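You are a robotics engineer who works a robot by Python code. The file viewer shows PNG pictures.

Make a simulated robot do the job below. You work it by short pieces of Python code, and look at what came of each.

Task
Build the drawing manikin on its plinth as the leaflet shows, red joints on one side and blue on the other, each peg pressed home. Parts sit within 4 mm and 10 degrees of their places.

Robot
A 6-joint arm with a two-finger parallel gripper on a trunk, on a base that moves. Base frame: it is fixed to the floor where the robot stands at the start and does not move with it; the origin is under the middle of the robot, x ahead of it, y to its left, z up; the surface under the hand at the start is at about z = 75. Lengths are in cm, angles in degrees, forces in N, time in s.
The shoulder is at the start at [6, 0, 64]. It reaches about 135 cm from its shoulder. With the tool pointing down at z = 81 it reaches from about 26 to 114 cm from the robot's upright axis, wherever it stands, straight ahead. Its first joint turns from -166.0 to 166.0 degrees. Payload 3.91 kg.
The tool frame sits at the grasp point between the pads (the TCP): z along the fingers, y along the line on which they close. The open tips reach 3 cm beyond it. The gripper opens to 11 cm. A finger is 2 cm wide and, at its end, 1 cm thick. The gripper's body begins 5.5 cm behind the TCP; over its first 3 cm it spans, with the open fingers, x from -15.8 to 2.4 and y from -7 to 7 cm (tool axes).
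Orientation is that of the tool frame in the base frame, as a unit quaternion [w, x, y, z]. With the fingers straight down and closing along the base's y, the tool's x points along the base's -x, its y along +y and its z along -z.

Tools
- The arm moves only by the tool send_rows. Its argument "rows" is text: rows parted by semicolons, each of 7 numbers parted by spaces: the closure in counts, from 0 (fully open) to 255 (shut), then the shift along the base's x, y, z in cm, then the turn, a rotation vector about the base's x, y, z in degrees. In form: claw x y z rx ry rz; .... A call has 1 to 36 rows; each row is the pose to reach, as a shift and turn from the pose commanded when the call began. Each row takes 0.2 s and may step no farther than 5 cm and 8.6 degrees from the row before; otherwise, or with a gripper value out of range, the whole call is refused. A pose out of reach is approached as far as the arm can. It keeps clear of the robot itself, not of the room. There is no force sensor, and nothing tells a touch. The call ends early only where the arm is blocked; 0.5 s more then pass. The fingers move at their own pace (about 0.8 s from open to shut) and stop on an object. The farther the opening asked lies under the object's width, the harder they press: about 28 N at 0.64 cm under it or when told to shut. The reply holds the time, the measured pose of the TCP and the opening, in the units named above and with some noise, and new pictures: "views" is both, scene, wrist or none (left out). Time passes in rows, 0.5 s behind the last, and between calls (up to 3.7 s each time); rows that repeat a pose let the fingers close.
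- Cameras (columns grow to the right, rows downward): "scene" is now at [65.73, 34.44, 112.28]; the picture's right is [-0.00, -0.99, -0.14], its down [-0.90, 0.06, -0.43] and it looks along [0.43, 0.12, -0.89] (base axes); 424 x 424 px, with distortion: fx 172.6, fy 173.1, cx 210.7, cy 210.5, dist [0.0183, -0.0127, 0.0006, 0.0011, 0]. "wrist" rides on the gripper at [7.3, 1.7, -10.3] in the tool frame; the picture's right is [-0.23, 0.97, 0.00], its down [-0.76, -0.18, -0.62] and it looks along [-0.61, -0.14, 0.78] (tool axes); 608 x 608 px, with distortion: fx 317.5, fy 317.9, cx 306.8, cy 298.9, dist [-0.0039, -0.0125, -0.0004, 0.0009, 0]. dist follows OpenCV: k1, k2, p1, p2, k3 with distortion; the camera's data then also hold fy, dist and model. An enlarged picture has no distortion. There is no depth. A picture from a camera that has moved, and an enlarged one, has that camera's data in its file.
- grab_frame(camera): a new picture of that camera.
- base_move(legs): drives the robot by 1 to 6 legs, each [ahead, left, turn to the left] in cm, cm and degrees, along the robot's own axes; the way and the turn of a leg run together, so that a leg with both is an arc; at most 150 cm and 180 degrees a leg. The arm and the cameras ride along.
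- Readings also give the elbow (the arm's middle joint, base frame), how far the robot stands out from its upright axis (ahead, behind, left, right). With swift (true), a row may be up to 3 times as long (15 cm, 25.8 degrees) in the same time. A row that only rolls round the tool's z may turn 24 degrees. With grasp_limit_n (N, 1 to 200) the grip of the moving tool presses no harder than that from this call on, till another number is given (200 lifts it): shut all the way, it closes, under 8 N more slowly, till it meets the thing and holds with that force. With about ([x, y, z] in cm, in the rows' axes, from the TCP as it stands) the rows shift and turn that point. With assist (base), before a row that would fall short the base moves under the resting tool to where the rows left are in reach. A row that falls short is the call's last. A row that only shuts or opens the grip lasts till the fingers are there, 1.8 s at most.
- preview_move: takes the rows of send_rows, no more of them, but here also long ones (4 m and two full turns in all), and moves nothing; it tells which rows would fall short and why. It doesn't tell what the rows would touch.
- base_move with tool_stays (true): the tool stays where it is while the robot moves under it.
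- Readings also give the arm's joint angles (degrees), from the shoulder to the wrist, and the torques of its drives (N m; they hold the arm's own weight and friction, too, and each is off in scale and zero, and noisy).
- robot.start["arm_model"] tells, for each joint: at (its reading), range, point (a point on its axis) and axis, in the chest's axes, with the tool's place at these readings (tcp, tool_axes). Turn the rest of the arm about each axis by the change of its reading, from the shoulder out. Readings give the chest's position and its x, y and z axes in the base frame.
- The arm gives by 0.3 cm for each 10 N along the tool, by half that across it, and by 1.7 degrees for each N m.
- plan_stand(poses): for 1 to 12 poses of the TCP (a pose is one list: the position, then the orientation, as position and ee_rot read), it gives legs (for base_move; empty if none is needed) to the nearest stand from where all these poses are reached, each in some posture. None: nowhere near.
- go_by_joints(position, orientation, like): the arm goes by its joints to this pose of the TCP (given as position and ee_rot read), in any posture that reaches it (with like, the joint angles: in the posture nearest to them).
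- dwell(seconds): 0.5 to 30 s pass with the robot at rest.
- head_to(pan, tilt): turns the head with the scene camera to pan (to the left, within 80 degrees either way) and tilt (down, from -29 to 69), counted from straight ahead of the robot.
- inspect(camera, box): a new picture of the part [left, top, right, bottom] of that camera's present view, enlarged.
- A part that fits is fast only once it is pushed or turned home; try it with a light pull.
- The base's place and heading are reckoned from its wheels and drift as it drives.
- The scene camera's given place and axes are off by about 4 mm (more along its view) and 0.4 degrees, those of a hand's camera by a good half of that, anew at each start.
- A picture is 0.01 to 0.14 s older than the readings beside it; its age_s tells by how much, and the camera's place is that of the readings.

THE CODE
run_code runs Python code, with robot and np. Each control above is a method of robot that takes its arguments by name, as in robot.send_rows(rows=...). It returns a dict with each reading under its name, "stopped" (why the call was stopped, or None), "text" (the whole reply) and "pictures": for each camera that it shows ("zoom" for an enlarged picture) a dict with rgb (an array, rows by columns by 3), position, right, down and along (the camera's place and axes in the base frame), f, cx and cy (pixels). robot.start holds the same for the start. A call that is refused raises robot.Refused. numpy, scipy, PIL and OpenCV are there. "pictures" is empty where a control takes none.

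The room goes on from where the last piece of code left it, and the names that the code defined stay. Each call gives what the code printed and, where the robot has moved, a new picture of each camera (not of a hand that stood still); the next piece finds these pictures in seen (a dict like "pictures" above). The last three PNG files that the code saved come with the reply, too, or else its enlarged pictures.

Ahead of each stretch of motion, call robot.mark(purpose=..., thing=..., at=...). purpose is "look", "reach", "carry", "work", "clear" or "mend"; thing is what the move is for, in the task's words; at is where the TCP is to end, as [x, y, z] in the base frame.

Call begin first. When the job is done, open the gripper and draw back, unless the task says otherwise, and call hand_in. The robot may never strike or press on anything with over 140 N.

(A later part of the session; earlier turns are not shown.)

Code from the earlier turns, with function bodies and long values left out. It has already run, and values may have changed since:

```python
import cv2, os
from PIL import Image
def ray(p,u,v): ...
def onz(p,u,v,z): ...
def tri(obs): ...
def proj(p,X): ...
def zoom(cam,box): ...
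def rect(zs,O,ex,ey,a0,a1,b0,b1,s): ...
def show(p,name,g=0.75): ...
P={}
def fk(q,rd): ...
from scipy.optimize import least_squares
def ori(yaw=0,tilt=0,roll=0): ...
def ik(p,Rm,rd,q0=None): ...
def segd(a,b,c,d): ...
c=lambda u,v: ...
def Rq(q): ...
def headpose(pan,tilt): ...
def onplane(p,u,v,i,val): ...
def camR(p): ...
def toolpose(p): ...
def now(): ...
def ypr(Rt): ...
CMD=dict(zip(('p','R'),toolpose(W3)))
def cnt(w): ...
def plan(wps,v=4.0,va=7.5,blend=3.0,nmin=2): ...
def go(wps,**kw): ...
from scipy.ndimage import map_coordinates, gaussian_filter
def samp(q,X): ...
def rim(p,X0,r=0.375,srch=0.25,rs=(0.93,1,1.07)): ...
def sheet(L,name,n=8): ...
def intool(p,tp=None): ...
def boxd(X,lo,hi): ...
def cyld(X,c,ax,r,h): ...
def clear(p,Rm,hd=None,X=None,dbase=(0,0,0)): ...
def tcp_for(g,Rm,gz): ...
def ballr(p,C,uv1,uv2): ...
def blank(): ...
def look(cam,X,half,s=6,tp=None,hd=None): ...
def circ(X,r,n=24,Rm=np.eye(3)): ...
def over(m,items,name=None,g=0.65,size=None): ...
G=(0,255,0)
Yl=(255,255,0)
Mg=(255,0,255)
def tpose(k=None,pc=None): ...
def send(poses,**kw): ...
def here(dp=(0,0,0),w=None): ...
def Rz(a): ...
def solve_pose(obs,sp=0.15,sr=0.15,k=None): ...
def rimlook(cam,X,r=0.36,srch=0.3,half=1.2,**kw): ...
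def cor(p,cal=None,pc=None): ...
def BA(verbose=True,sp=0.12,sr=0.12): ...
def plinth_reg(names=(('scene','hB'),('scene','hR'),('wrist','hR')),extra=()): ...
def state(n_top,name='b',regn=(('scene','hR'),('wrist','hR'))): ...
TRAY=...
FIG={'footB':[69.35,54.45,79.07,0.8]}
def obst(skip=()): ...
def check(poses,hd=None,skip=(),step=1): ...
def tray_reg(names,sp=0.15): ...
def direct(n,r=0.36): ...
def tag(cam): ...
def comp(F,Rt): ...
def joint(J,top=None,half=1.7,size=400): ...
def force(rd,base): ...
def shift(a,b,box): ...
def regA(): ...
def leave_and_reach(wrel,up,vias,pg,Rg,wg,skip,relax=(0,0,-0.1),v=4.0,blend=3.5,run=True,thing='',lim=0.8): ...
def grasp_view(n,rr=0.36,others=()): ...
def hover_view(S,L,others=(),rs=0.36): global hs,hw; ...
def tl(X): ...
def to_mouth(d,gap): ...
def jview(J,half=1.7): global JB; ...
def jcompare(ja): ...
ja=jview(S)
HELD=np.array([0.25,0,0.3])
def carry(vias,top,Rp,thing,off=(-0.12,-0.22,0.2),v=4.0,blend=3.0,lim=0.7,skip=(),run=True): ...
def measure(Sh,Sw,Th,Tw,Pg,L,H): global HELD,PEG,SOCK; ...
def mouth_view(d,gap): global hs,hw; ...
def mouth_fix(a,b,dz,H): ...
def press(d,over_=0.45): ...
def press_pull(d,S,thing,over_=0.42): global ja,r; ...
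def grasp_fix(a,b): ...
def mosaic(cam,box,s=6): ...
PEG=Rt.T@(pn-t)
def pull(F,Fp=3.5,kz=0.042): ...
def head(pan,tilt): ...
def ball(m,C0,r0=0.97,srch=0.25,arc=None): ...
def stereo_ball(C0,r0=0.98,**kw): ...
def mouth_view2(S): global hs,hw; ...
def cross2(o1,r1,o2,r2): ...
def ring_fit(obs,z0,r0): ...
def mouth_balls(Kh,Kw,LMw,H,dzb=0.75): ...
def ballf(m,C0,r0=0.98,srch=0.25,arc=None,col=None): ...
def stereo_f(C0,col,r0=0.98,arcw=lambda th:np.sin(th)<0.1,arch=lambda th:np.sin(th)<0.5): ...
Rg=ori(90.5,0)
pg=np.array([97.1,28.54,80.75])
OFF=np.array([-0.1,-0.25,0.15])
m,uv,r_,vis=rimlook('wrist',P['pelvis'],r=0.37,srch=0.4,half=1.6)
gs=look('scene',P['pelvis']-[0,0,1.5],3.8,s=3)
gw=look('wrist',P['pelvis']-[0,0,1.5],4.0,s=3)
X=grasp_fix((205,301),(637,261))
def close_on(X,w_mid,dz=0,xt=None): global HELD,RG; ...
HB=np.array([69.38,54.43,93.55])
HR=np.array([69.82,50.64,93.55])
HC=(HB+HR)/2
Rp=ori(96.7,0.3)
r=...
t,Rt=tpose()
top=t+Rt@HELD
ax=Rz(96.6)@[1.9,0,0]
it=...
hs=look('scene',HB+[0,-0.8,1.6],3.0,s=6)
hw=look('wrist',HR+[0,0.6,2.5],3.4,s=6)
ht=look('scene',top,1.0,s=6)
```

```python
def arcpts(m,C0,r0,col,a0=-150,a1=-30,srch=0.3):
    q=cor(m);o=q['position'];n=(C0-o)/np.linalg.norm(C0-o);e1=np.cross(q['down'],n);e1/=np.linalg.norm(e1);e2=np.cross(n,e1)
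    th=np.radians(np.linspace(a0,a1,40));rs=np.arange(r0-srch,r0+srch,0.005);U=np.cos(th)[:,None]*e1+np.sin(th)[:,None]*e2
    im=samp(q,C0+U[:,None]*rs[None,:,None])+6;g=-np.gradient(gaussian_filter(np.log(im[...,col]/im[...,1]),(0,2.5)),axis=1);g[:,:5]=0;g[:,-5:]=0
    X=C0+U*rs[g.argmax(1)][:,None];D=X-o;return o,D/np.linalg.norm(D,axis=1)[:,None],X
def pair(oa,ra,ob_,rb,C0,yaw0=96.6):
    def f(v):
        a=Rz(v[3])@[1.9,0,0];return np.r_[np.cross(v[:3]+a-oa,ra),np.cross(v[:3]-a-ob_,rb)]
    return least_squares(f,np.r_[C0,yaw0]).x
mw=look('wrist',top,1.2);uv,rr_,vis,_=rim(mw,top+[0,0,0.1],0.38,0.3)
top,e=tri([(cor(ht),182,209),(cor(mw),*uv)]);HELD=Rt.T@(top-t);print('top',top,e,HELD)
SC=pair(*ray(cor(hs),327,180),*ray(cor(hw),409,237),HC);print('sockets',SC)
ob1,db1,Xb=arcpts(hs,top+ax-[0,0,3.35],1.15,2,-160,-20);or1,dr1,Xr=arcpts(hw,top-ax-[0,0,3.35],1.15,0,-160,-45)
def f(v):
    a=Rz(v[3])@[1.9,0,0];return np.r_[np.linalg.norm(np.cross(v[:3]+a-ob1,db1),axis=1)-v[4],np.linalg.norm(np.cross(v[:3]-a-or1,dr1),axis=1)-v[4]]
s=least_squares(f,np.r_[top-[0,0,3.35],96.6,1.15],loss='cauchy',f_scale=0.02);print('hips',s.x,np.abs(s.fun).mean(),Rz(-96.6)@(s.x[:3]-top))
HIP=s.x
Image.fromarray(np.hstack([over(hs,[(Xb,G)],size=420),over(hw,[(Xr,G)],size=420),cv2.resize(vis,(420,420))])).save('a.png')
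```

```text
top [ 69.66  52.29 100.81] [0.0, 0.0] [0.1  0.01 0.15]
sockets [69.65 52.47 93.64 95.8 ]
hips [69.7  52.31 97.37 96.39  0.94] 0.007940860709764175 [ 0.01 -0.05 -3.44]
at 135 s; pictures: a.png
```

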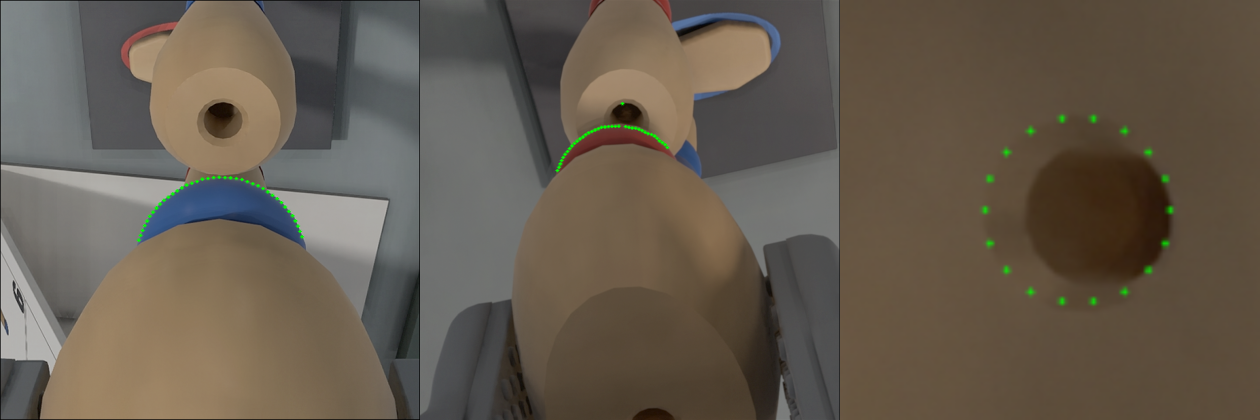

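```python
PEGC=Rt.T@(HIP[:3]+[0.02,0,-1.45]-t)
d=np.array([SC[0]-HIP[0]-0.02,SC[1]-HIP[1],SC[2]+0.72-HIP[2]]);print(d)
R1=Rz(-0.3)@CMD['R'];z=d[2]+1.35
r=send([(CMD['p']+[d[0]*.55,d[1]*.55,z*.3],R1,0),(CMD['p']+[d[0],d[1],z*.75],R1,0),(CMD['p']+[d[0],d[1],z],R1,0)]);FREE=r
t,Rt=tpose();pc_=t+Rt@PEGC;ax=Rz(96.1)@[1.9,0,0];Sx=pc_-[0,0,0.62]
it=[(circ(Sx+ax,0.38),Yl),(circ(Sx-ax,0.38),Yl),(circ(Sx+ax,0.93,36),Yl),(circ(Sx-ax,0.93,36),Yl)]
hs=look('scene',Sx+ax,1.7,s=6);hw=look('wrist',Sx-ax,1.7,s=6)
Image.fromarray(np.hstack([over(hs,it,g=.55,size=450),over(hw,it,size=450)])).save('a.png')
```

```text
[-0.07  0.16 -3.  ]
t 135.6 rows 3 p [69.59 52.6  99.3 ] ypr [96.48  0.18 -0.14] err [-0.02 -0.25  0.12] read-cam [-0.15  0.17 -0.05] open 3.59 tq -16.66 -21.71 -0.16
at 136 s; pictures: scene, wrist, a.png
```

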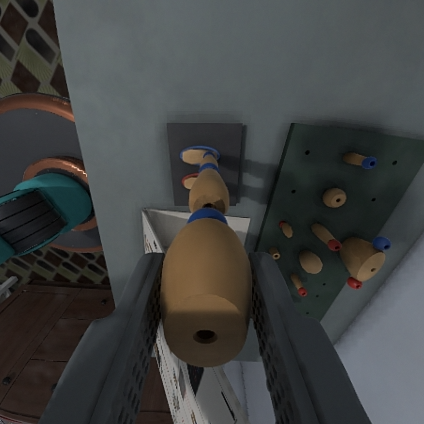

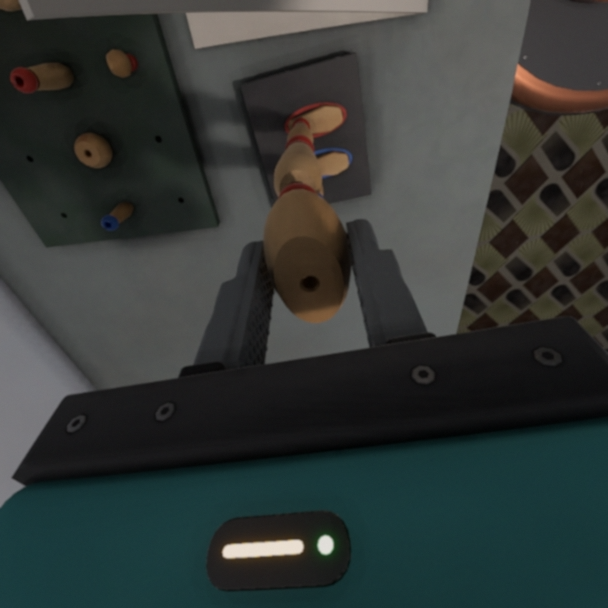

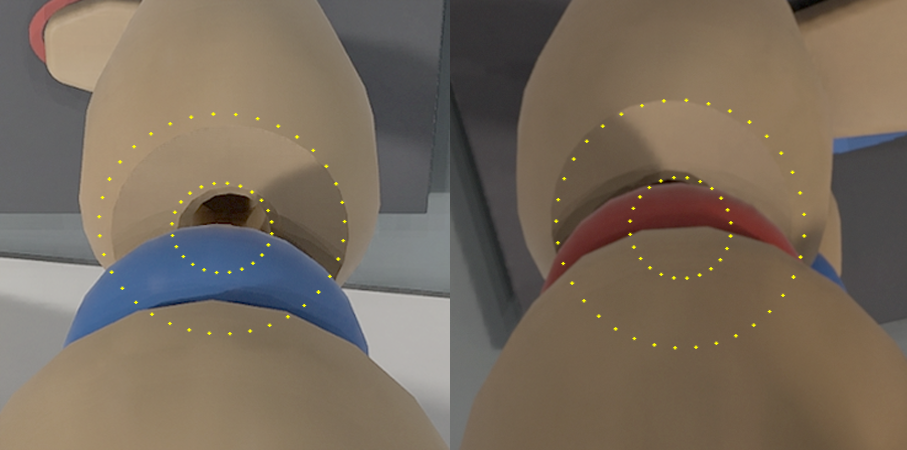

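```python
d=np.array([0.045,-0.03,-1.35])
robot.mark(purpose='work',thing='pelvis',at=[float(x) for x in t+d])
z0=r['p'][2];r=press(d,0.62);print('went',z0-r['p'][2])
ja=jview(Sx+ax);wa=look('wrist',Sx-ax,1.7,s=6)
Image.fromarray(np.hstack([over(ja,[],g=.55,size=400),over(wa,[],size=400)])).save('a.png')
```

```text
t 137.1 rows 6 p [69.48 52.42 98.1 ] ypr [96.46  0.08 -0.09] err [-0.17 -0.39  0.89] read-cam [-0.03  0.07 -0.11] open 3.59 tq -7.4 -11.29 -0.22
press force [-0.8  1.4 18.9]
went 1.198605893934186
at 137 s; pictures: scene, wrist, a.png
```

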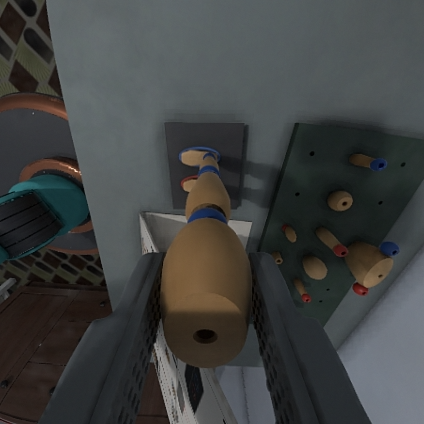

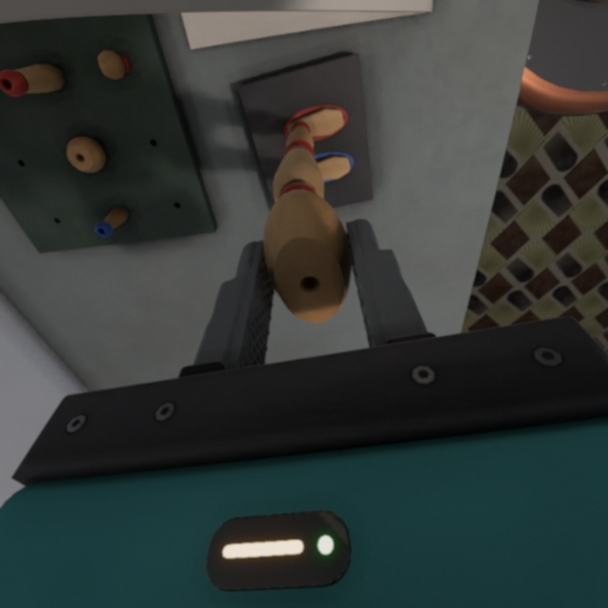

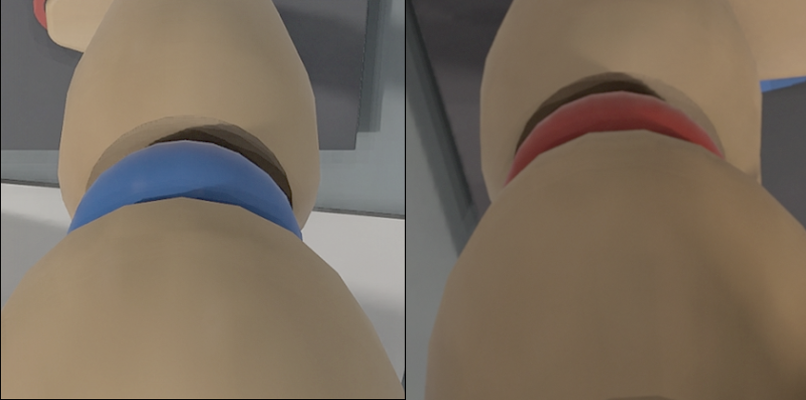

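```python
r=send([here((0,0,-0.2))]);F=force(r,FREE);print(F)
r=pull(F,4.5,0.040);jcompare(ja)
wb=look('wrist',Sx-ax,1.7,s=6);over(wb,[],'b',size=300)
```

```text
t 137.6 rows 1 p [69.63 52.49 97.98] ypr [96.56  0.18 -0.28] err [-0.03 -0.33  0.96] read-cam [-0.17  0.04 -0.04] open 3.6 tq -5.56 -9.29 -0.02
[ 0.2  0.9 22.4]
t 138.3 rows 2 p [69.51 52.49 97.91] ypr [96.51  0.2   0.04] err [-0.15 -0.33 -0.18] read-cam [ 0.05 -0.05  0.06] open 3.58 tq -19.07 -23.79 -0.1
pull force [ 0.   0.7 -4.1]
at 138 s; pictures: scene, wrist, a.png, b.png
```

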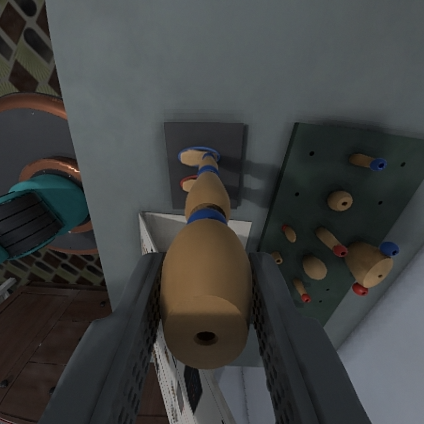

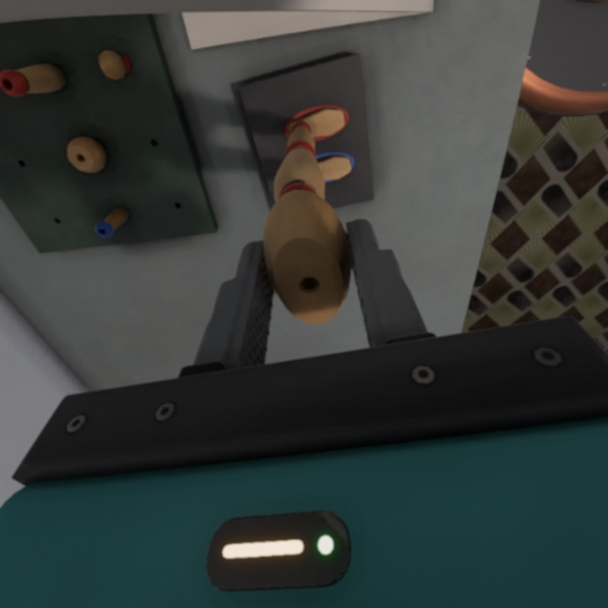

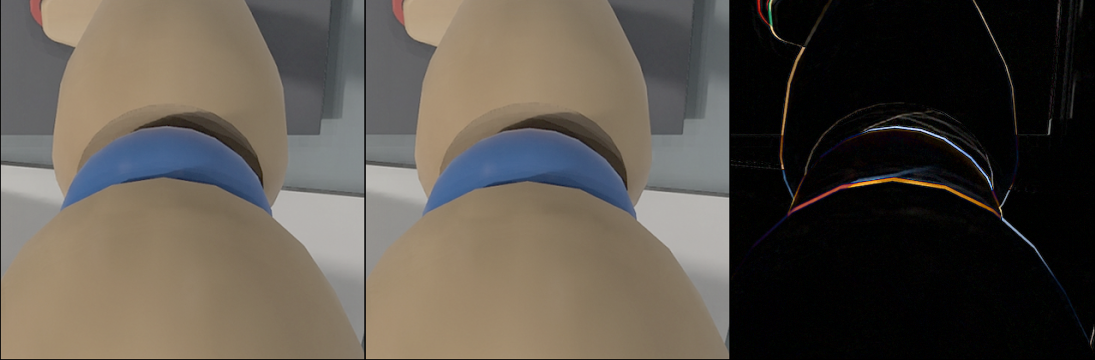

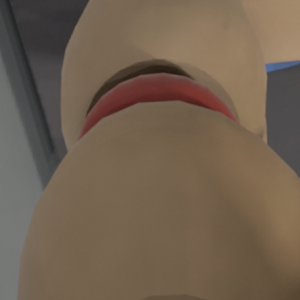

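```python
FIG['pelvis']=[69.6,52.5,97.8,2.8]
Rg=ori(20,10);pg=tcp_for(P['waist']-[0,0,1.05],Rg,2.4);OFF=np.array([-0.08,-0.12,0.2])
r=leave_and_reach(5.0,(0.3,0.0,5.0),[([80,53,102.5],ori(75,3),None),([pg[0],pg[1]+0.3,88],Rg,4.4)],pg-OFF,Rg,4.4,('pelvis','thighR','thighB','waist'),thing='waist ball',blend=4,lim=0.7)
X,gs,gw,gm,guv=grasp_view('waist')
```

```text
min clear (value,row): {'fore': (3.4, 15), 'wrist': (13.9, 0), 'hand': (7.9, 0), 'cam': (5.3, 9), 'head': (12.5, 0), 'head/parts': (3.5, 15), 'finger/parts': (0.9, 15), 'j5 room': (28, 4), 'j6 room': (102, 0)}
t 143.1 rows 18 p [89.8  50.48 79.77] ypr [20.13 10.12  0.07] err [-0.13 -0.18  0.24] read-cam [-0.04 -0.04  0.  ] open 4.41 tq -40.44 -20.45 0.04
seen-expected [-0.03  0.02  0.  ] top in tool [0.13 0.07 1.39]
at 143 s; pictures: scene, wrist, a.png
```

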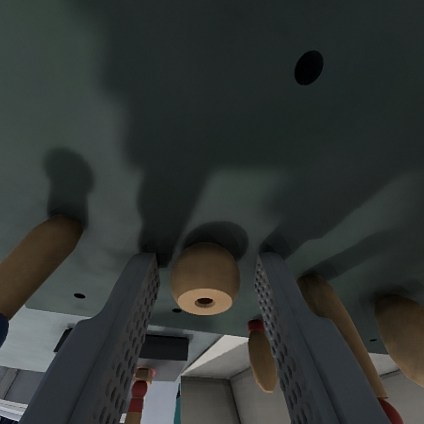

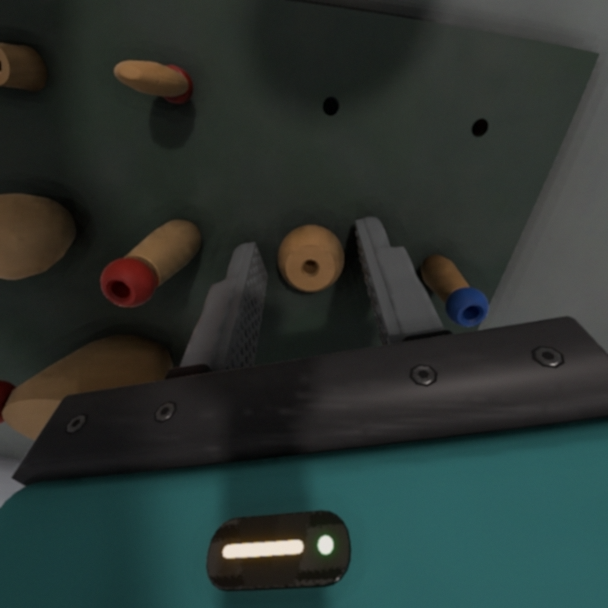

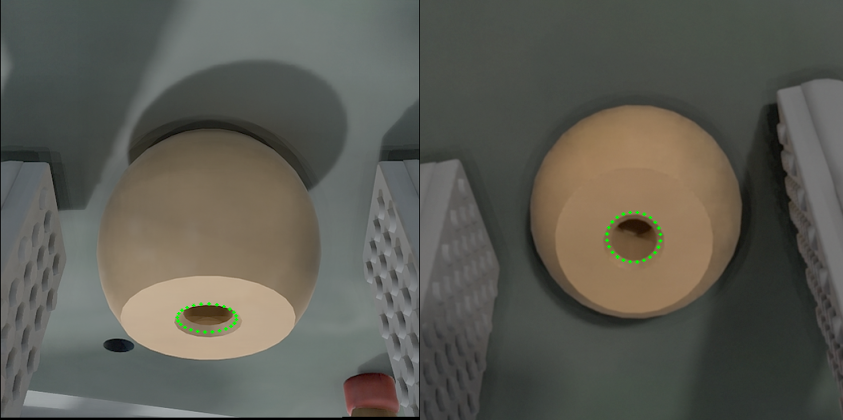

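```python
X=grasp_fix((208,321),(634,239))
r=close_on(X,3.7,-0.05);TRAY.pop('waist')
PS=np.array([69.62,52.47,97.8]);Rp=ori(20,10)
r=carry([(CMD['p']+[0,0,12],None),(np.array([82,52,104.]),None),(('rel',[3.5,0.0,1.0]),Rp)],PS+[0,0,2.1+4.0],Rp,'waist ball',off=(-0.08,-0.2,0.12),blend=6)
FREE=r
top=hover_view(PS,3.1)
ht=look('scene',top,1.3,s=6);over(ht,[(circ(top,0.36),G)],'c')
```

```text
top in tool [0.12 0.06 1.35] [0.01, 0.01]
t 144.1 rows 2 p [89.82 50.53 79.64] ypr [20.18  9.69  0.04] err [-0.09 -0.18  0.16] read-cam [-0.03 -0.19  0.05] open 2.76 tq -40.51 -20.35 0.19
min clear (value,row): {'fore': (4.4, 0), 'wrist': (15.0, 0), 'hand': (9.4, 11), 'cam': (7.6, 3), 'head': (10.6, 11), 'head/parts': (4.2, 0), 'finger/parts': (2.0, 0), 'j5 room': (17, 10), 'j6 room': (167, 11)}
t 147.0 rows 12 p [ 69.97  52.46 105.23] ypr [20.27  9.69 -0.08] err [-0.07 -0.34  0.19] read-cam [-0.07 -0.12  0.09] open 2.76 tq -20.74 -21.42 0.12
at 147 s; pictures: scene, wrist, a.png, b.png, c.png
```

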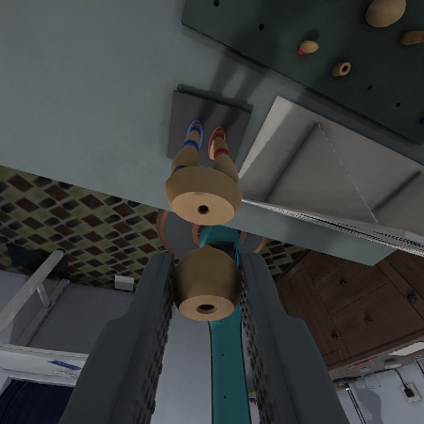

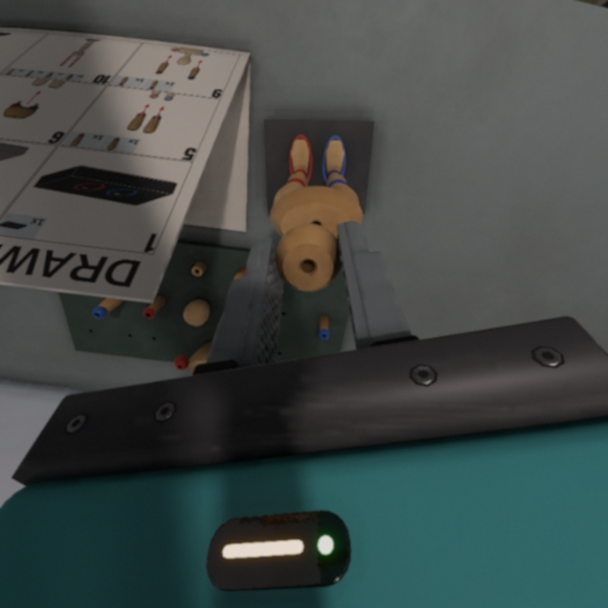

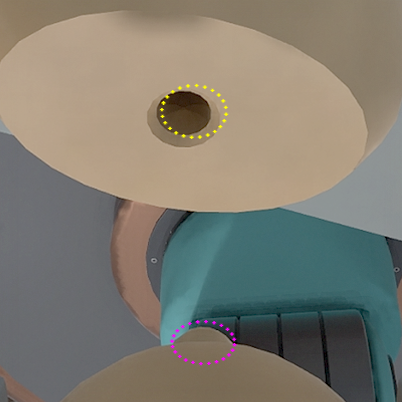

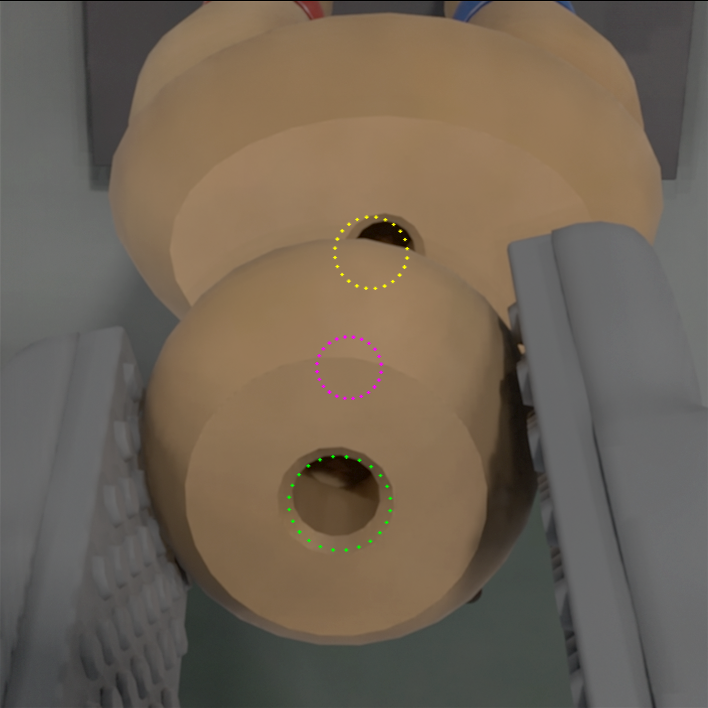

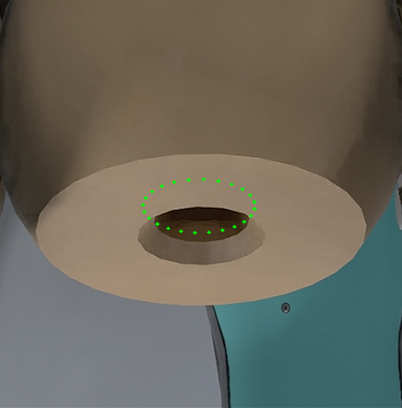

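```python
def patch(m,X0,half,s=50):
    a=np.arange(-half*s,half*s+1)/s;A,B=np.meshgrid(a,a);im=samp(cor(m),np.array(X0)+np.stack([A,B,0*A],-1))
    g=gaussian_filter(np.log(im+10),(1.2,1.2,0));return np.sqrt((np.gradient(g,axis=0)**2+np.gradient(g,axis=1)**2).sum(-1)).astype(np.float32)**0.7
def bgshift(m0,m1,X0,half,s=50):
    a=patch(m0,X0,half,s);b=patch(m1,X0,half+0.6,s);c_=cv2.matchTemplate(b,a,cv2.TM_CCOEFF_NORMED);j,i=np.unravel_index(c_.argmax(),c_.shape)
    sub=lambda v:(v[0]-v[2])/(2*(v[0]-2*v[1]+v[2]))
    return np.array([(i+sub(c_[j,i-1:i+2])-0.6*s)/s,(j+sub(c_[j-1:j+2,i])-0.6*s)/s,0]),round(float(c_.max()),2)
TOES=np.array([65.6,52.1,77.2])
def mouth_bg(d,gap,H,X0=TOES,half=2.2,r_=0.38):
    """lower to the mouth; socket from the background's shift (wrist) and its rim (head)"""
    global r,FREE
    m0=look('wrist',X0,half*1.45+0.7);r=to_mouth(d,gap);FREE=r;m1=look('wrist',X0,half*1.45+1.5)
    sh,cc=bgshift(m0,m1,X0,half);S=SOCK+sh;t,Rt=tpose();print('bg shift',sh,cc)
    d=S-(t+Rt@PEG);d[2]=S[2]+H-(t+Rt@HELD)[2];print('d',d);mouth_view2(S);return d,S
def mouth_head(a,S,H):
    """socket's centre as read in the head half of the picture"""
    k1=hs['rgb'].shape[0]/400;o1,r1=ray(cor(hs),a[0]*k1,a[1]*k1);o2=cor(hw)['position'];r2=TOES-o2;r2/=np.linalg.norm(r2)
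    s=np.linalg.lstsq(np.c_[r1,-r2],S-o1,rcond=None)[0];Sa=o1+s[0]*r1;Sb=S+s[1]*r2;S=0.7*Sa+0.3*Sb;t,Rt=tpose()
    d=S-(t+Rt@PEG);d[2]=S[2]+H-(t+Rt@HELD)[2];print('miss',np.linalg.norm(Sa-Sb).round(2),'d',d);return d,S
d=measure((183.5,119),(384,253),(201,235),(336,499.5),(202,360),2.9,2.15)
d,S=mouth_bg(d,1.4,2.15)
```

```text
socket [69.57 52.58 97.93] [0.01, 0.01] top [ 69.56  52.29 104.1 ] [0.01, 0.01] held [ 0.24 -0.01  1.19] lean [-0.06  0.02 -2.9 ] d [ 0.05  0.29 -4.02]
t 148.1 rows 3 p [ 70.06  52.73 102.6 ] ypr [20.22  9.7  -0.08] err [-0.03 -0.35  0.18] read-cam [-0.1   0.06  0.  ] open 2.76 tq -20.54 -21.11 -0.02
bg shift [ 0.03 -0.08  0.  ] 0.98
d [-0.01 -0.07 -1.39]
at 148 s; pictures: scene, wrist, a.png
```

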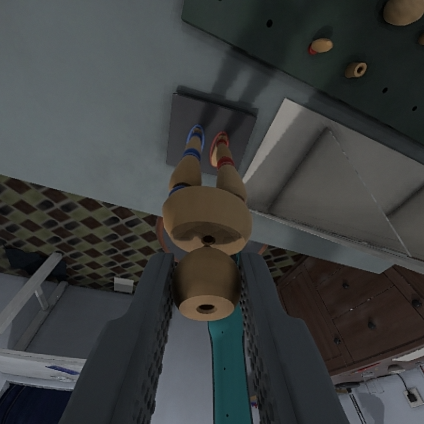

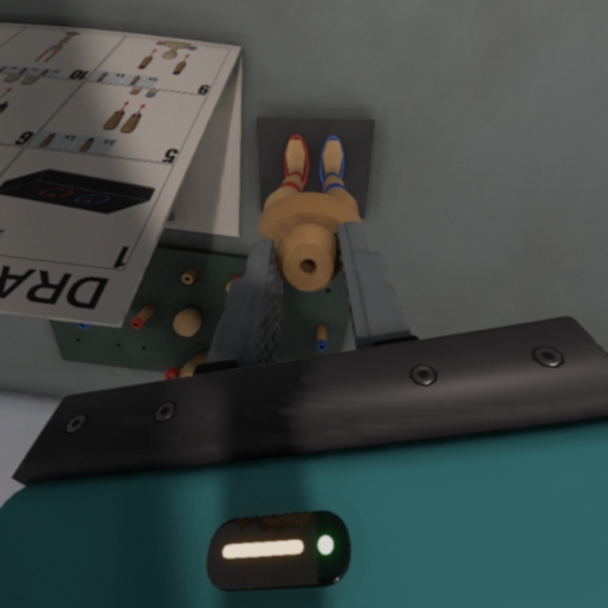

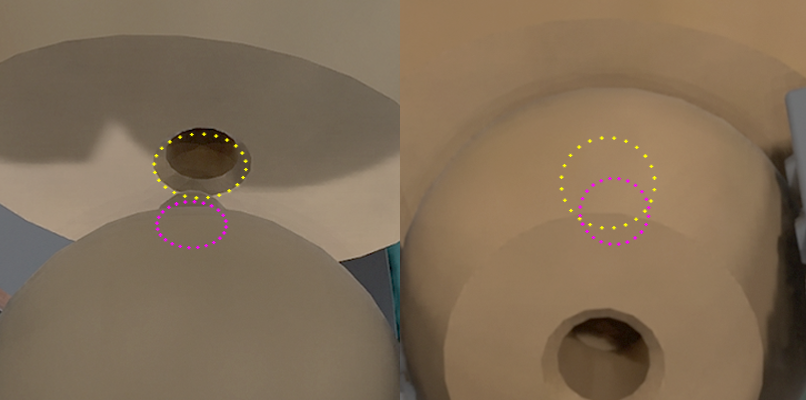

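```python
d,S=mouth_head((203,161),S,2.15)
press_pull(d,S,'waist ball',0.42)
```

```text
miss 0.03 d [ 0.   -0.09 -1.45]
t 149.7 rows 7 p [ 69.99  52.78 101.16] ypr [20.02  9.86 -0.24] err [-0.07 -0.2   0.61] read-cam [-0.14 -0.02  0.  ] open 2.76 tq -15.83 -16.61 -0.43
press force [ 0.3 -1.2  9. ]
went down 1.44 of 1.45
t 150.4 rows 2 p [ 70.11  52.71 101.23] ypr [20.16  9.85 -0.24] err [ 0.01 -0.29  0.15] read-cam [ 0.03  0.05 -0.14] open 2.76 tq -22.67 -23.64 -0.18
pull force [-0.6 -1.9 -4.5]
at 150 s; pictures: scene, wrist, a.png
```

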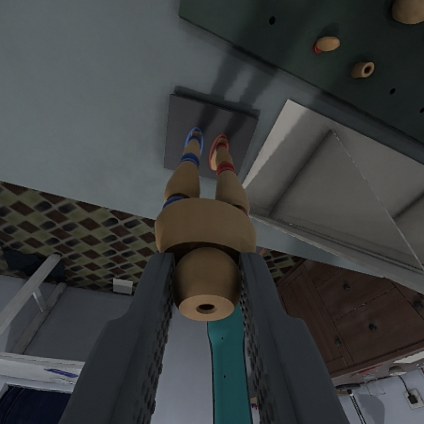

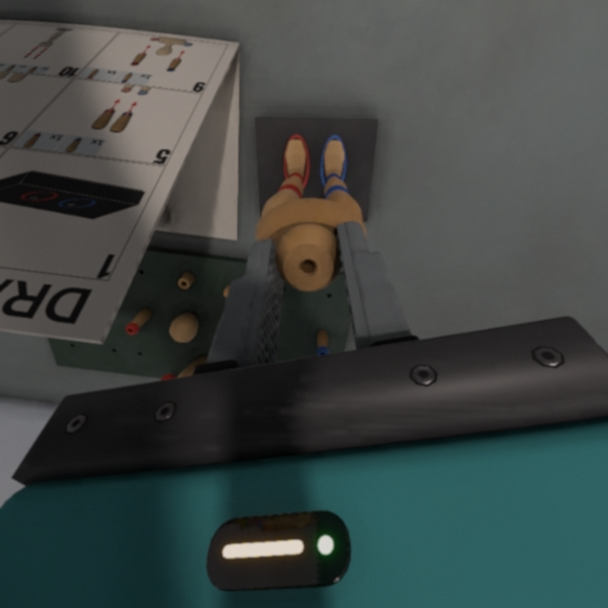

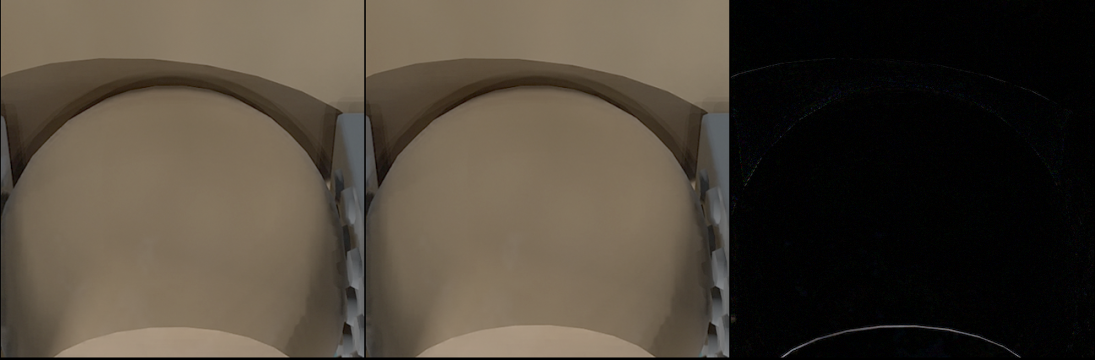

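```python
FIG['waist']=[69.62,52.5,100.0,1.5]
Rg=ori(90.2,0);pg=np.array([97.05,40.95,82.55]);OFF=np.array([-0.05,0.0,0.25])
r=leave_and_reach(4.2,(0.6,0.2,3.5),[([80,53,103.5],ori(40,7),None),([pg[0],pg[1]+0.3,90.5],Rg,6.2)],pg-OFF,Rg,6.2,('pelvis','waist','chest'),thing='chest',blend=4,lim=0.7)
t,Rt=tpose();it=[(circ(P[k],0.36),G) for k in ('chest','shB','shR')]
gs=mosaic('scene',[100,90,320,400],s=3);gw=mosaic('wrist',[200,90,430,370],s=3)
over(gs,it,'a',g=.55);over(gw,it,'b')
```

```text
min clear (value,row): {'fore': (5.8, 14), 'wrist': (16.6, 0), 'hand': (7.3, 0), 'cam': (8.0, 6), 'head': (9.6, 0), 'head/parts': (4.5, 14), 'finger/parts': (2.0, 14), 'j5 room': (19, 1), 'j6 room': (90, 14)}
t 155.0 rows 17 p [97.02 40.91 82.35] ypr [90.18 -0.29  0.14] err [-0.08 -0.04  0.05] read-cam [-0.02 -0.13  0.03] open 6.27 tq -42.33 -20.74 -0.18
at 155 s; pictures: scene, wrist, a.png, b.png
```

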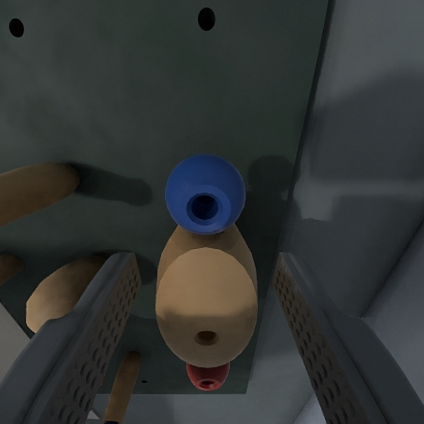

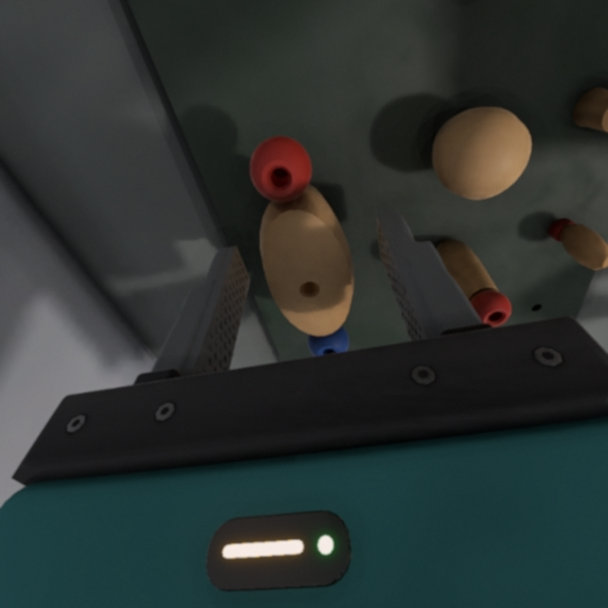

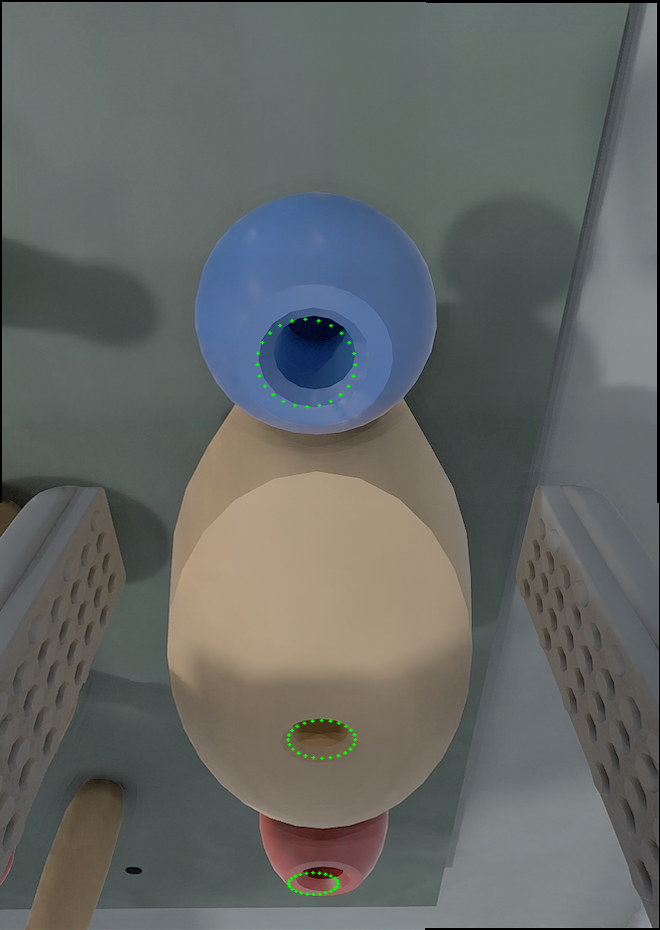

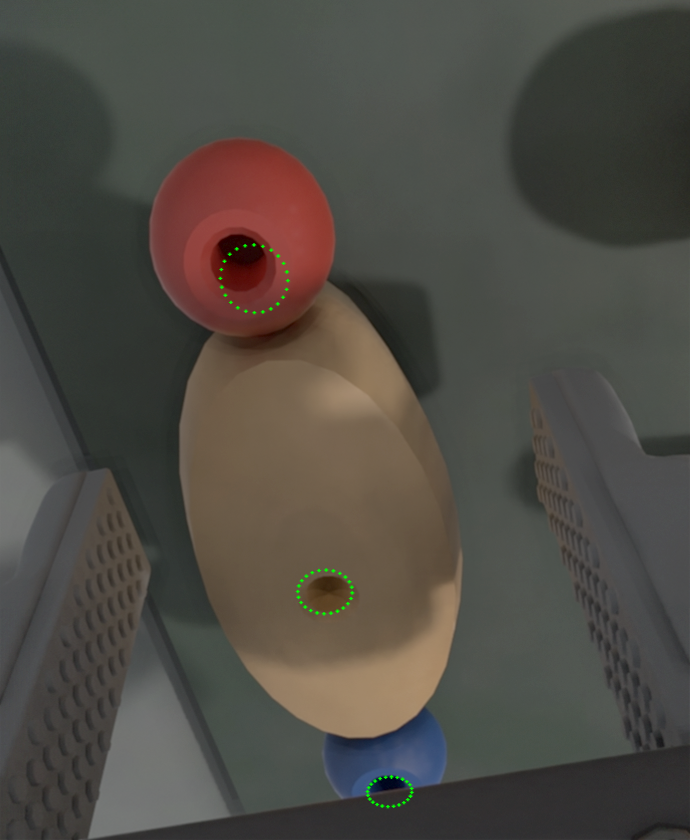

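```python
C0s,C0w=gs,gw;t0,R0t=tpose()
c3={k:tri([(cor(gs),*a),(cor(gw),*b)]) for k,(a,b) in dict(top=((320,737),(327,592)),B=((314,359),(390,794)),R=((322,879),(238,264))).items()}
for k,v in c3.items(): print(k,v,R0t.T@(v[0]-t0))
X=c3['top'][0]
r=close_on(X,5.2,0.0,xt=0.0);TRAY.pop('chest');TRAY.pop('shB');TRAY.pop('shR')
WS=np.array([69.6,52.52,100.0]);Rp=ori(96.4,0)
r=carry([(CMD['p']+[0,0,13],None),(np.array([88,52,107.]),None)],WS+[5.2,0.6,6.0+2.8],Rp,'chest',off=(-0.05,-0.2,0.15),blend=7)
FREE=r
gs=mosaic('scene',[100,90,320,400],s=3);gw=mosaic('wrist',[200,90,430,370],s=3)
t,Rt=tpose()
Image.fromarray(np.hstack([over(gs,[],g=.55)[150:900,120:520],over(gw,[])[90:840,110:510]])).save('c.png')
hs=look('scene',WS,1.8,s=6);hw=look('wrist',WS,1.8,s=6);over(hs,[(circ(WS,0.38),Yl)],'a',g=.55);over(hw,[(circ(WS,0.38),Yl)],'b')
```

```text
top (array([97.05, 40.91, 82.25]), [0.01, 0.01]) [-0.   -0.03  0.1 ]
B (array([97.01, 45.32, 82.01]), [0.03, 0.03]) [-4.41 -0.    0.37]
R (array([97.06, 36.63, 81.98]), [0.0, 0.0]) [ 4.28 -0.03  0.35]
t 156.4 rows 2 p [97.02 40.91 82.39] ypr [90.23 -0.28  0.22] err [-0.11 -0.05  0.09] read-cam [-0.03 -0.2  -0.03] open 3.59 tq -41.39 -19.85 0.05
min clear (value,row): {'fore': (6.9, 0), 'wrist': (17.0, 0), 'hand': (12.5, 7), 'cam': (15.1, 11), 'head': (16.7, 6), 'head/parts': (7.4, 0), 'finger/parts': (3.3, 0), 'j5 room': (23, 13), 'j6 room': (90, 3)}
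t 159.6 rows 14 p [ 74.89  53.16 109.03] ypr [96.45 -0.03  0.08] err [ 0.04 -0.16  0.28] read-cam [-0.06 -0.04  0.13] open 3.59 tq -21.17 -21.75 -0.12
at 160 s; pictures: scene, wrist, c.png, a.png, b.png
```

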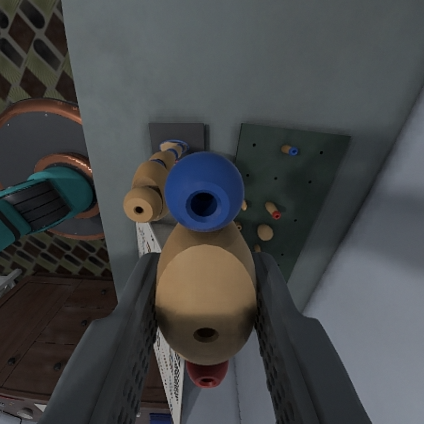

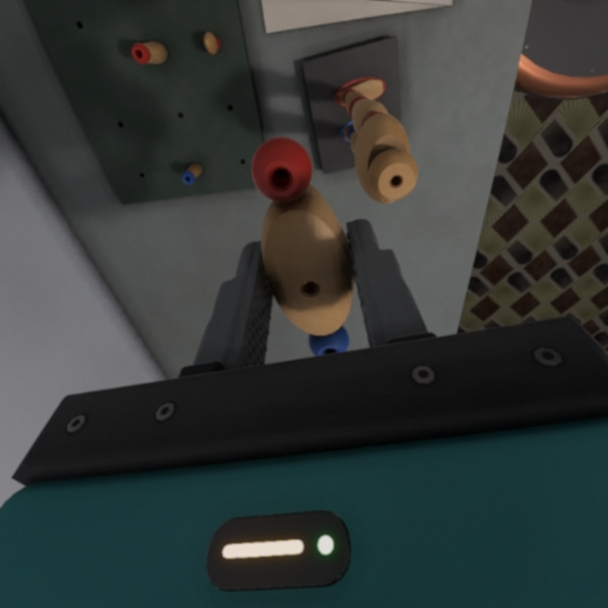

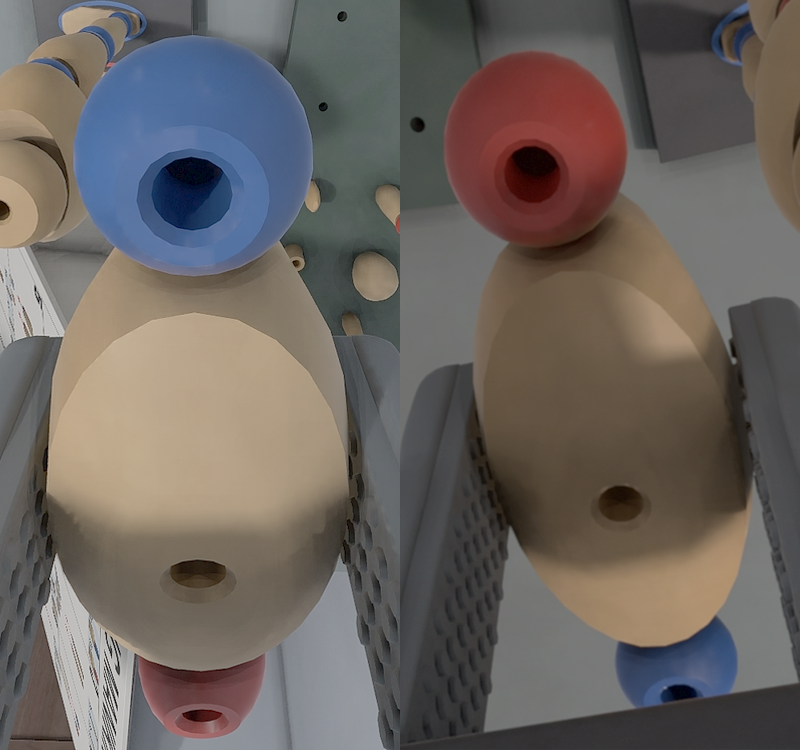

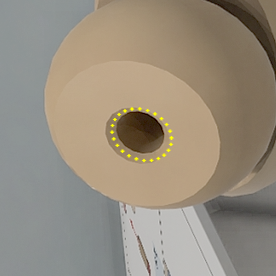

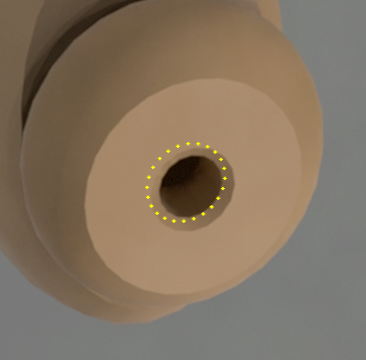

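```python
c4={k:tri([(cor(gs),*a),(cor(gw),*b)]) for k,(a,b) in dict(top=((318,730),(331,596)),B=((311,352),(388,790)),R=((319,871),(242,265))).items()}
for k,v in c4.items(): print(k,v,Rt.T@(v[0]-t))
def edges(m,rows):
    im=gaussian_filter(m['rgb'].astype(float),(1,1,0))+5;w=np.log(im[...,0]/im[...,2]);out=[]
    for v in rows:
        g=np.gradient(w[v]);l=165+g[165:260].argmax();r_=385+g[385:480].argmin();out.append((l,r_,(l+r_)/2))
    return np.array(out)
print(edges(C0s,range(410,481,10)).T);print(edges(gs,range(402,473,10)).T)
SOCK,e=tri([(cor(hs),136.5,136),(cor(hw),193.5,189)]);print('socket',SOCK,e);blank()
```

```text
top (array([ 74.89,  53.25, 108.91]), [0.01, 0.01]) [-0.1  -0.    0.13]
B (array([ 74.4 ,  57.54, 108.57]), [0.01, 0.01]) [-4.41 -0.    0.47]
R (array([ 75.36,  48.94, 108.6 ]), [0.01, 0.01]) [4.24 0.01 0.43]
[[229.  222.  216.  210.  204.  198.  193.  188. ]
 [412.  417.  423.  428.  434.  439.  445.  451. ]
 [320.5 319.5 319.5 319.  319.  318.5 319.  319.5]]
[[229.  223.  217.  210.  204.  199.  194.  188. ]
 [423.  426.  420.  425.  430.  436.  441.  479. ]
 [326.  324.5 318.5 317.5 317.  317.5 317.5 333.5]]
socket [ 69.56  52.55 100.11] [0.02, 0.02]
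at 160 s; pictures: x.png
```

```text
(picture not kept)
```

```python
top=c4['top'][0];HELD=Rt.T@(top-t);PEG=Rt.T@(top+[0,-0.02,-6.75]-t)
CH={k:Rt.T@(v[0]-t) for k,v in c4.items()}
def grab_bg():
    return [mosaic('wrist',[0,0,608,330],s=3),mosaic('scene',[0,0,424,260],s=3)]
def track(B0,B1,marks):
    ob=[];info=[]
    for X0,half in marks:
        X0=np.array(X0,float);s=50 if X0[2]>50 else 10
        for m0,m1 in zip(B0,B1):
            ok=True
            for m in (m0,m1):
                uv=proj(cor(m),X0+np.array([[a,b,0] for a in(-1,1) for b in(-1,1)])*(half+0.6));H_,W_=m['rgb'].shape[:2]
                if uv.min()<3 or uv[:,0].max()>W_-4 or uv[:,1].max()>H_-4 or (X0-cor(m)['position'])@cor(m)['along']<3: ok=False
            if not ok: continue
            try: sh,cc=bgshift(m0,m1,X0,half,s)
            except Exception: continue
            if cc>0.8: ob.append((X0,m1,proj(cor(m1),X0+sh)[0]));info.append((m1['cam'][0],X0.round(0).tolist(),sh[:2].round(2).tolist()))
    print(len(ob),info);solve_pose(ob,sp=0.1,sr=0.1)
MARKS=[([83.43,50.37,76.28],0.7),([83.4,56.4,76.28],0.7),([89.46,50.4,76.28],0.7),([97.05,50.42,76.28],0.7),([97.06,56.44,76.28],0.7),([83.56,32.3,76.28],0.7),([80.41,59.88,76.3],0.9),([101.32,59.96,76.3],0.9),([78.11,44.11,75.2],0.9),
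 (P['cNL'],0.9),(P['cNR'],0.9),(P['cFL'],0.9),(P['cFR'],0.9),([30,75,0],6),([15,75,0],6),([30,90,0],6),([10,90,0],6),([0,65,0],6),([25,110,0],6)]
B0=grab_bg()
d=SOCK-(t+Rt@PEG);d[2]=SOCK[2]+5.97-top[2];print(d);e_=d+[0,0,1.5]
r=send([here(e_*[.25,.25,.05]),here(e_*[.65,.65,.2]),here(e_*[.93,.93,.55]),here(e_*[1,1,.9]),here(e_)]);FREE=r
B1=grab_bg();track(B0,B1,MARKS)
t,Rt=tpose();d=SOCK-(t+Rt@PEG);d[2]=SOCK[2]+5.97-(t+Rt@HELD)[2];print('d',d);blank()
```

```text
[-5.33 -0.68 -2.83]
t 161.0 rows 5 p [ 69.5   52.43 107.6 ] ypr [96.41 -0.2   0.13] err [-0.03 -0.21  0.18] read-cam [-0.17  0.17  0.04] open 3.59 tq -16.85 -21.73 -0.19
17 [('w', [83.0, 50.0, 76.0], [0.12, -0.03]), ('s', [83.0, 50.0, 76.0], [0.12, -0.02]), ('w', [83.0, 56.0, 76.0], [0.13, -0.03]), ('s', [83.0, 56.0, 76.0], [0.12, -0.02]), ('w', [89.0, 50.0, 76.0], [0.11, -0.03]), ('s', [89.0, 50.0, 76.0], [0.11, -0.01]), ('w', [97.0, 50.0, 76.0], [0.1, -0.03]), ('s', [97.0, 50.0, 76.0], [0.09, -0.02]), ('w', [97.0, 56.0, 76.0], [0.12, -0.03]), ('s', [97.0, 56.0, 76.0], [0.11, -0.02]), ('s', [80.0, 60.0, 76.0], [-0.09, -0.06]), ('w', [101.0, 60.0, 76.0], [0.11, -0.04]), ('s', [101.0, 60.0, 76.0], [0.09, -0.04]), ('w', [78.0, 44.0, 75.0], [0.12, -0.02]), ('s', [63.0, 58.0, 77.0], [0.12, -0.04]), ('w', [65.0, 46.0, 77.0], [-0.04, -0.05]), ('w', [75.0, 47.0, 77.0], [0.12, -0.03])]
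pose corr [-0.1   0.02  0.01  0.04  0.02 -0.02] res [0.02 0.03 0.03 0.02 0.   0.03 0.01 0.02 0.02 0.02 0.23 0.02 0.03 0.03 0.02 0.2  0.02]
d [ 0.18  0.01 -1.41]
at 161 s; pictures: scene, wrist, x.png
```

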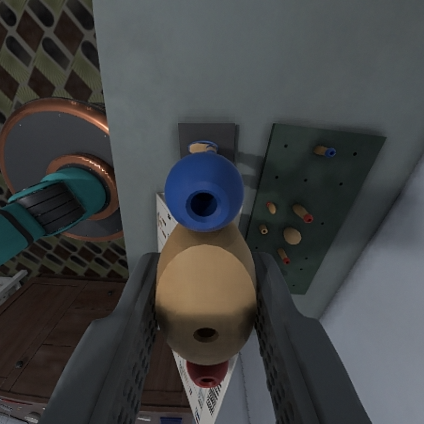

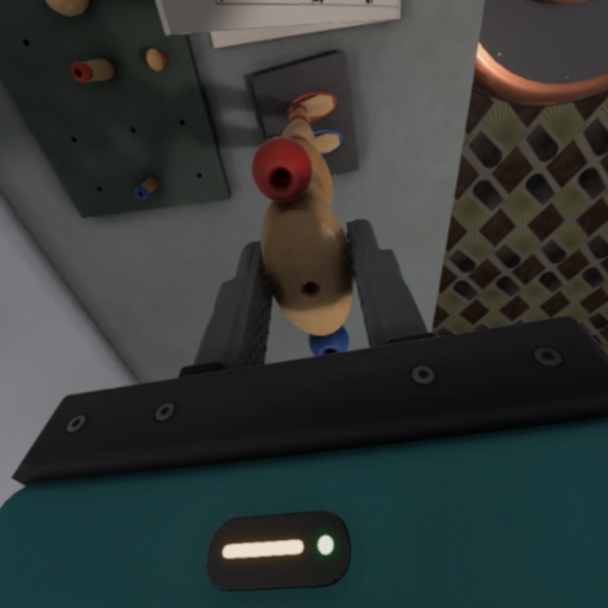

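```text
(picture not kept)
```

```python
robot.mark(purpose='work',thing='chest',at=[float(x) for x in t+d])
r=send([here((0.16,0.01,-0.12)),here((0.16,0.01,-0.5)),here((0.16,0.01,-0.95))]);F=force(r,FREE);print(F,np.array(r['joint torques'])-FREE['joint torques'])
B2=grab_bg();track(B0,B2,MARKS[:13])
t,Rt=tpose();d=SOCK-(t+Rt@PEG);d[2]=SOCK[2]+5.97-(t+Rt@HELD)[2];print('d',d);blank()
```

```text
t 161.9 rows 3 p [ 69.73  52.53 106.65] ypr [96.4  -0.14  0.09] err [ 0.04 -0.12  0.18] read-cam [-0.1  -0.01 -0.05] open 3.59 tq -16.58 -21.74 -0.22
[-0.2 -0.   0.1] [ 0.58  0.27  0.   -0.01  0.06 -0.03 -0.04]
16 [('w', [83.0, 50.0, 76.0], [0.16, 0.04]), ('s', [83.0, 50.0, 76.0], [0.16, 0.06]), ('w', [83.0, 56.0, 76.0], [0.17, 0.03]), ('s', [83.0, 56.0, 76.0], [0.15, 0.05]), ('w', [89.0, 50.0, 76.0], [0.15, 0.04]), ('s', [89.0, 50.0, 76.0], [0.15, 0.06]), ('w', [97.0, 50.0, 76.0], [0.15, 0.04]), ('s', [97.0, 50.0, 76.0], [0.14, 0.05]), ('w', [97.0, 56.0, 76.0], [0.16, 0.04]), ('s', [97.0, 56.0, 76.0], [0.15, 0.05]), ('s', [80.0, 60.0, 76.0], [-0.06, 0.02]), ('w', [101.0, 60.0, 76.0], [0.15, 0.03]), ('w', [78.0, 44.0, 75.0], [0.16, 0.05]), ('s', [63.0, 58.0, 77.0], [0.17, 0.03]), ('w', [65.0, 46.0, 77.0], [0.06, 0.02]), ('w', [75.0, 47.0, 77.0], [0.17, 0.04])]
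pose corr [-0.13 -0.04  0.03  0.01  0.05 -0.03] res [0.02 0.03 0.02 0.02 0.   0.02 0.01 0.01 0.02 0.01 0.24 0.02 0.02 0.02 0.13 0.02]
d [-0.02 -0.03 -0.48]
at 162 s; pictures: scene, wrist, x.png
```

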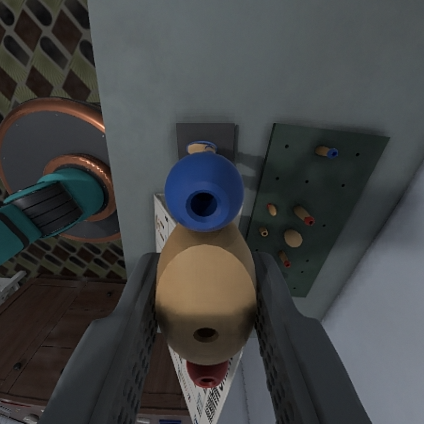

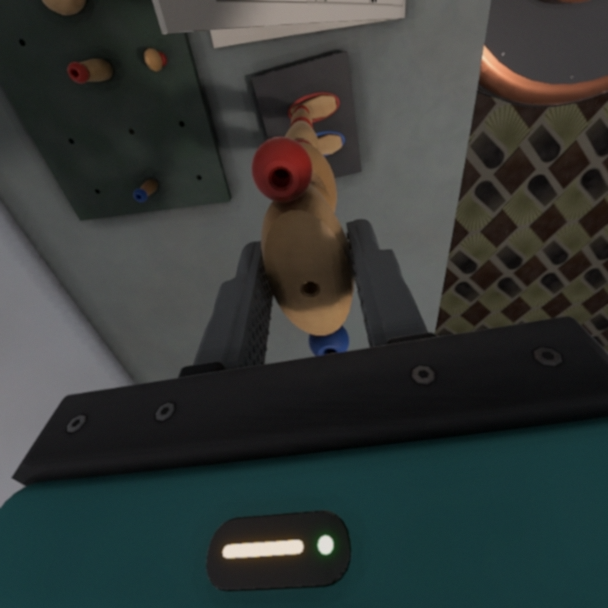

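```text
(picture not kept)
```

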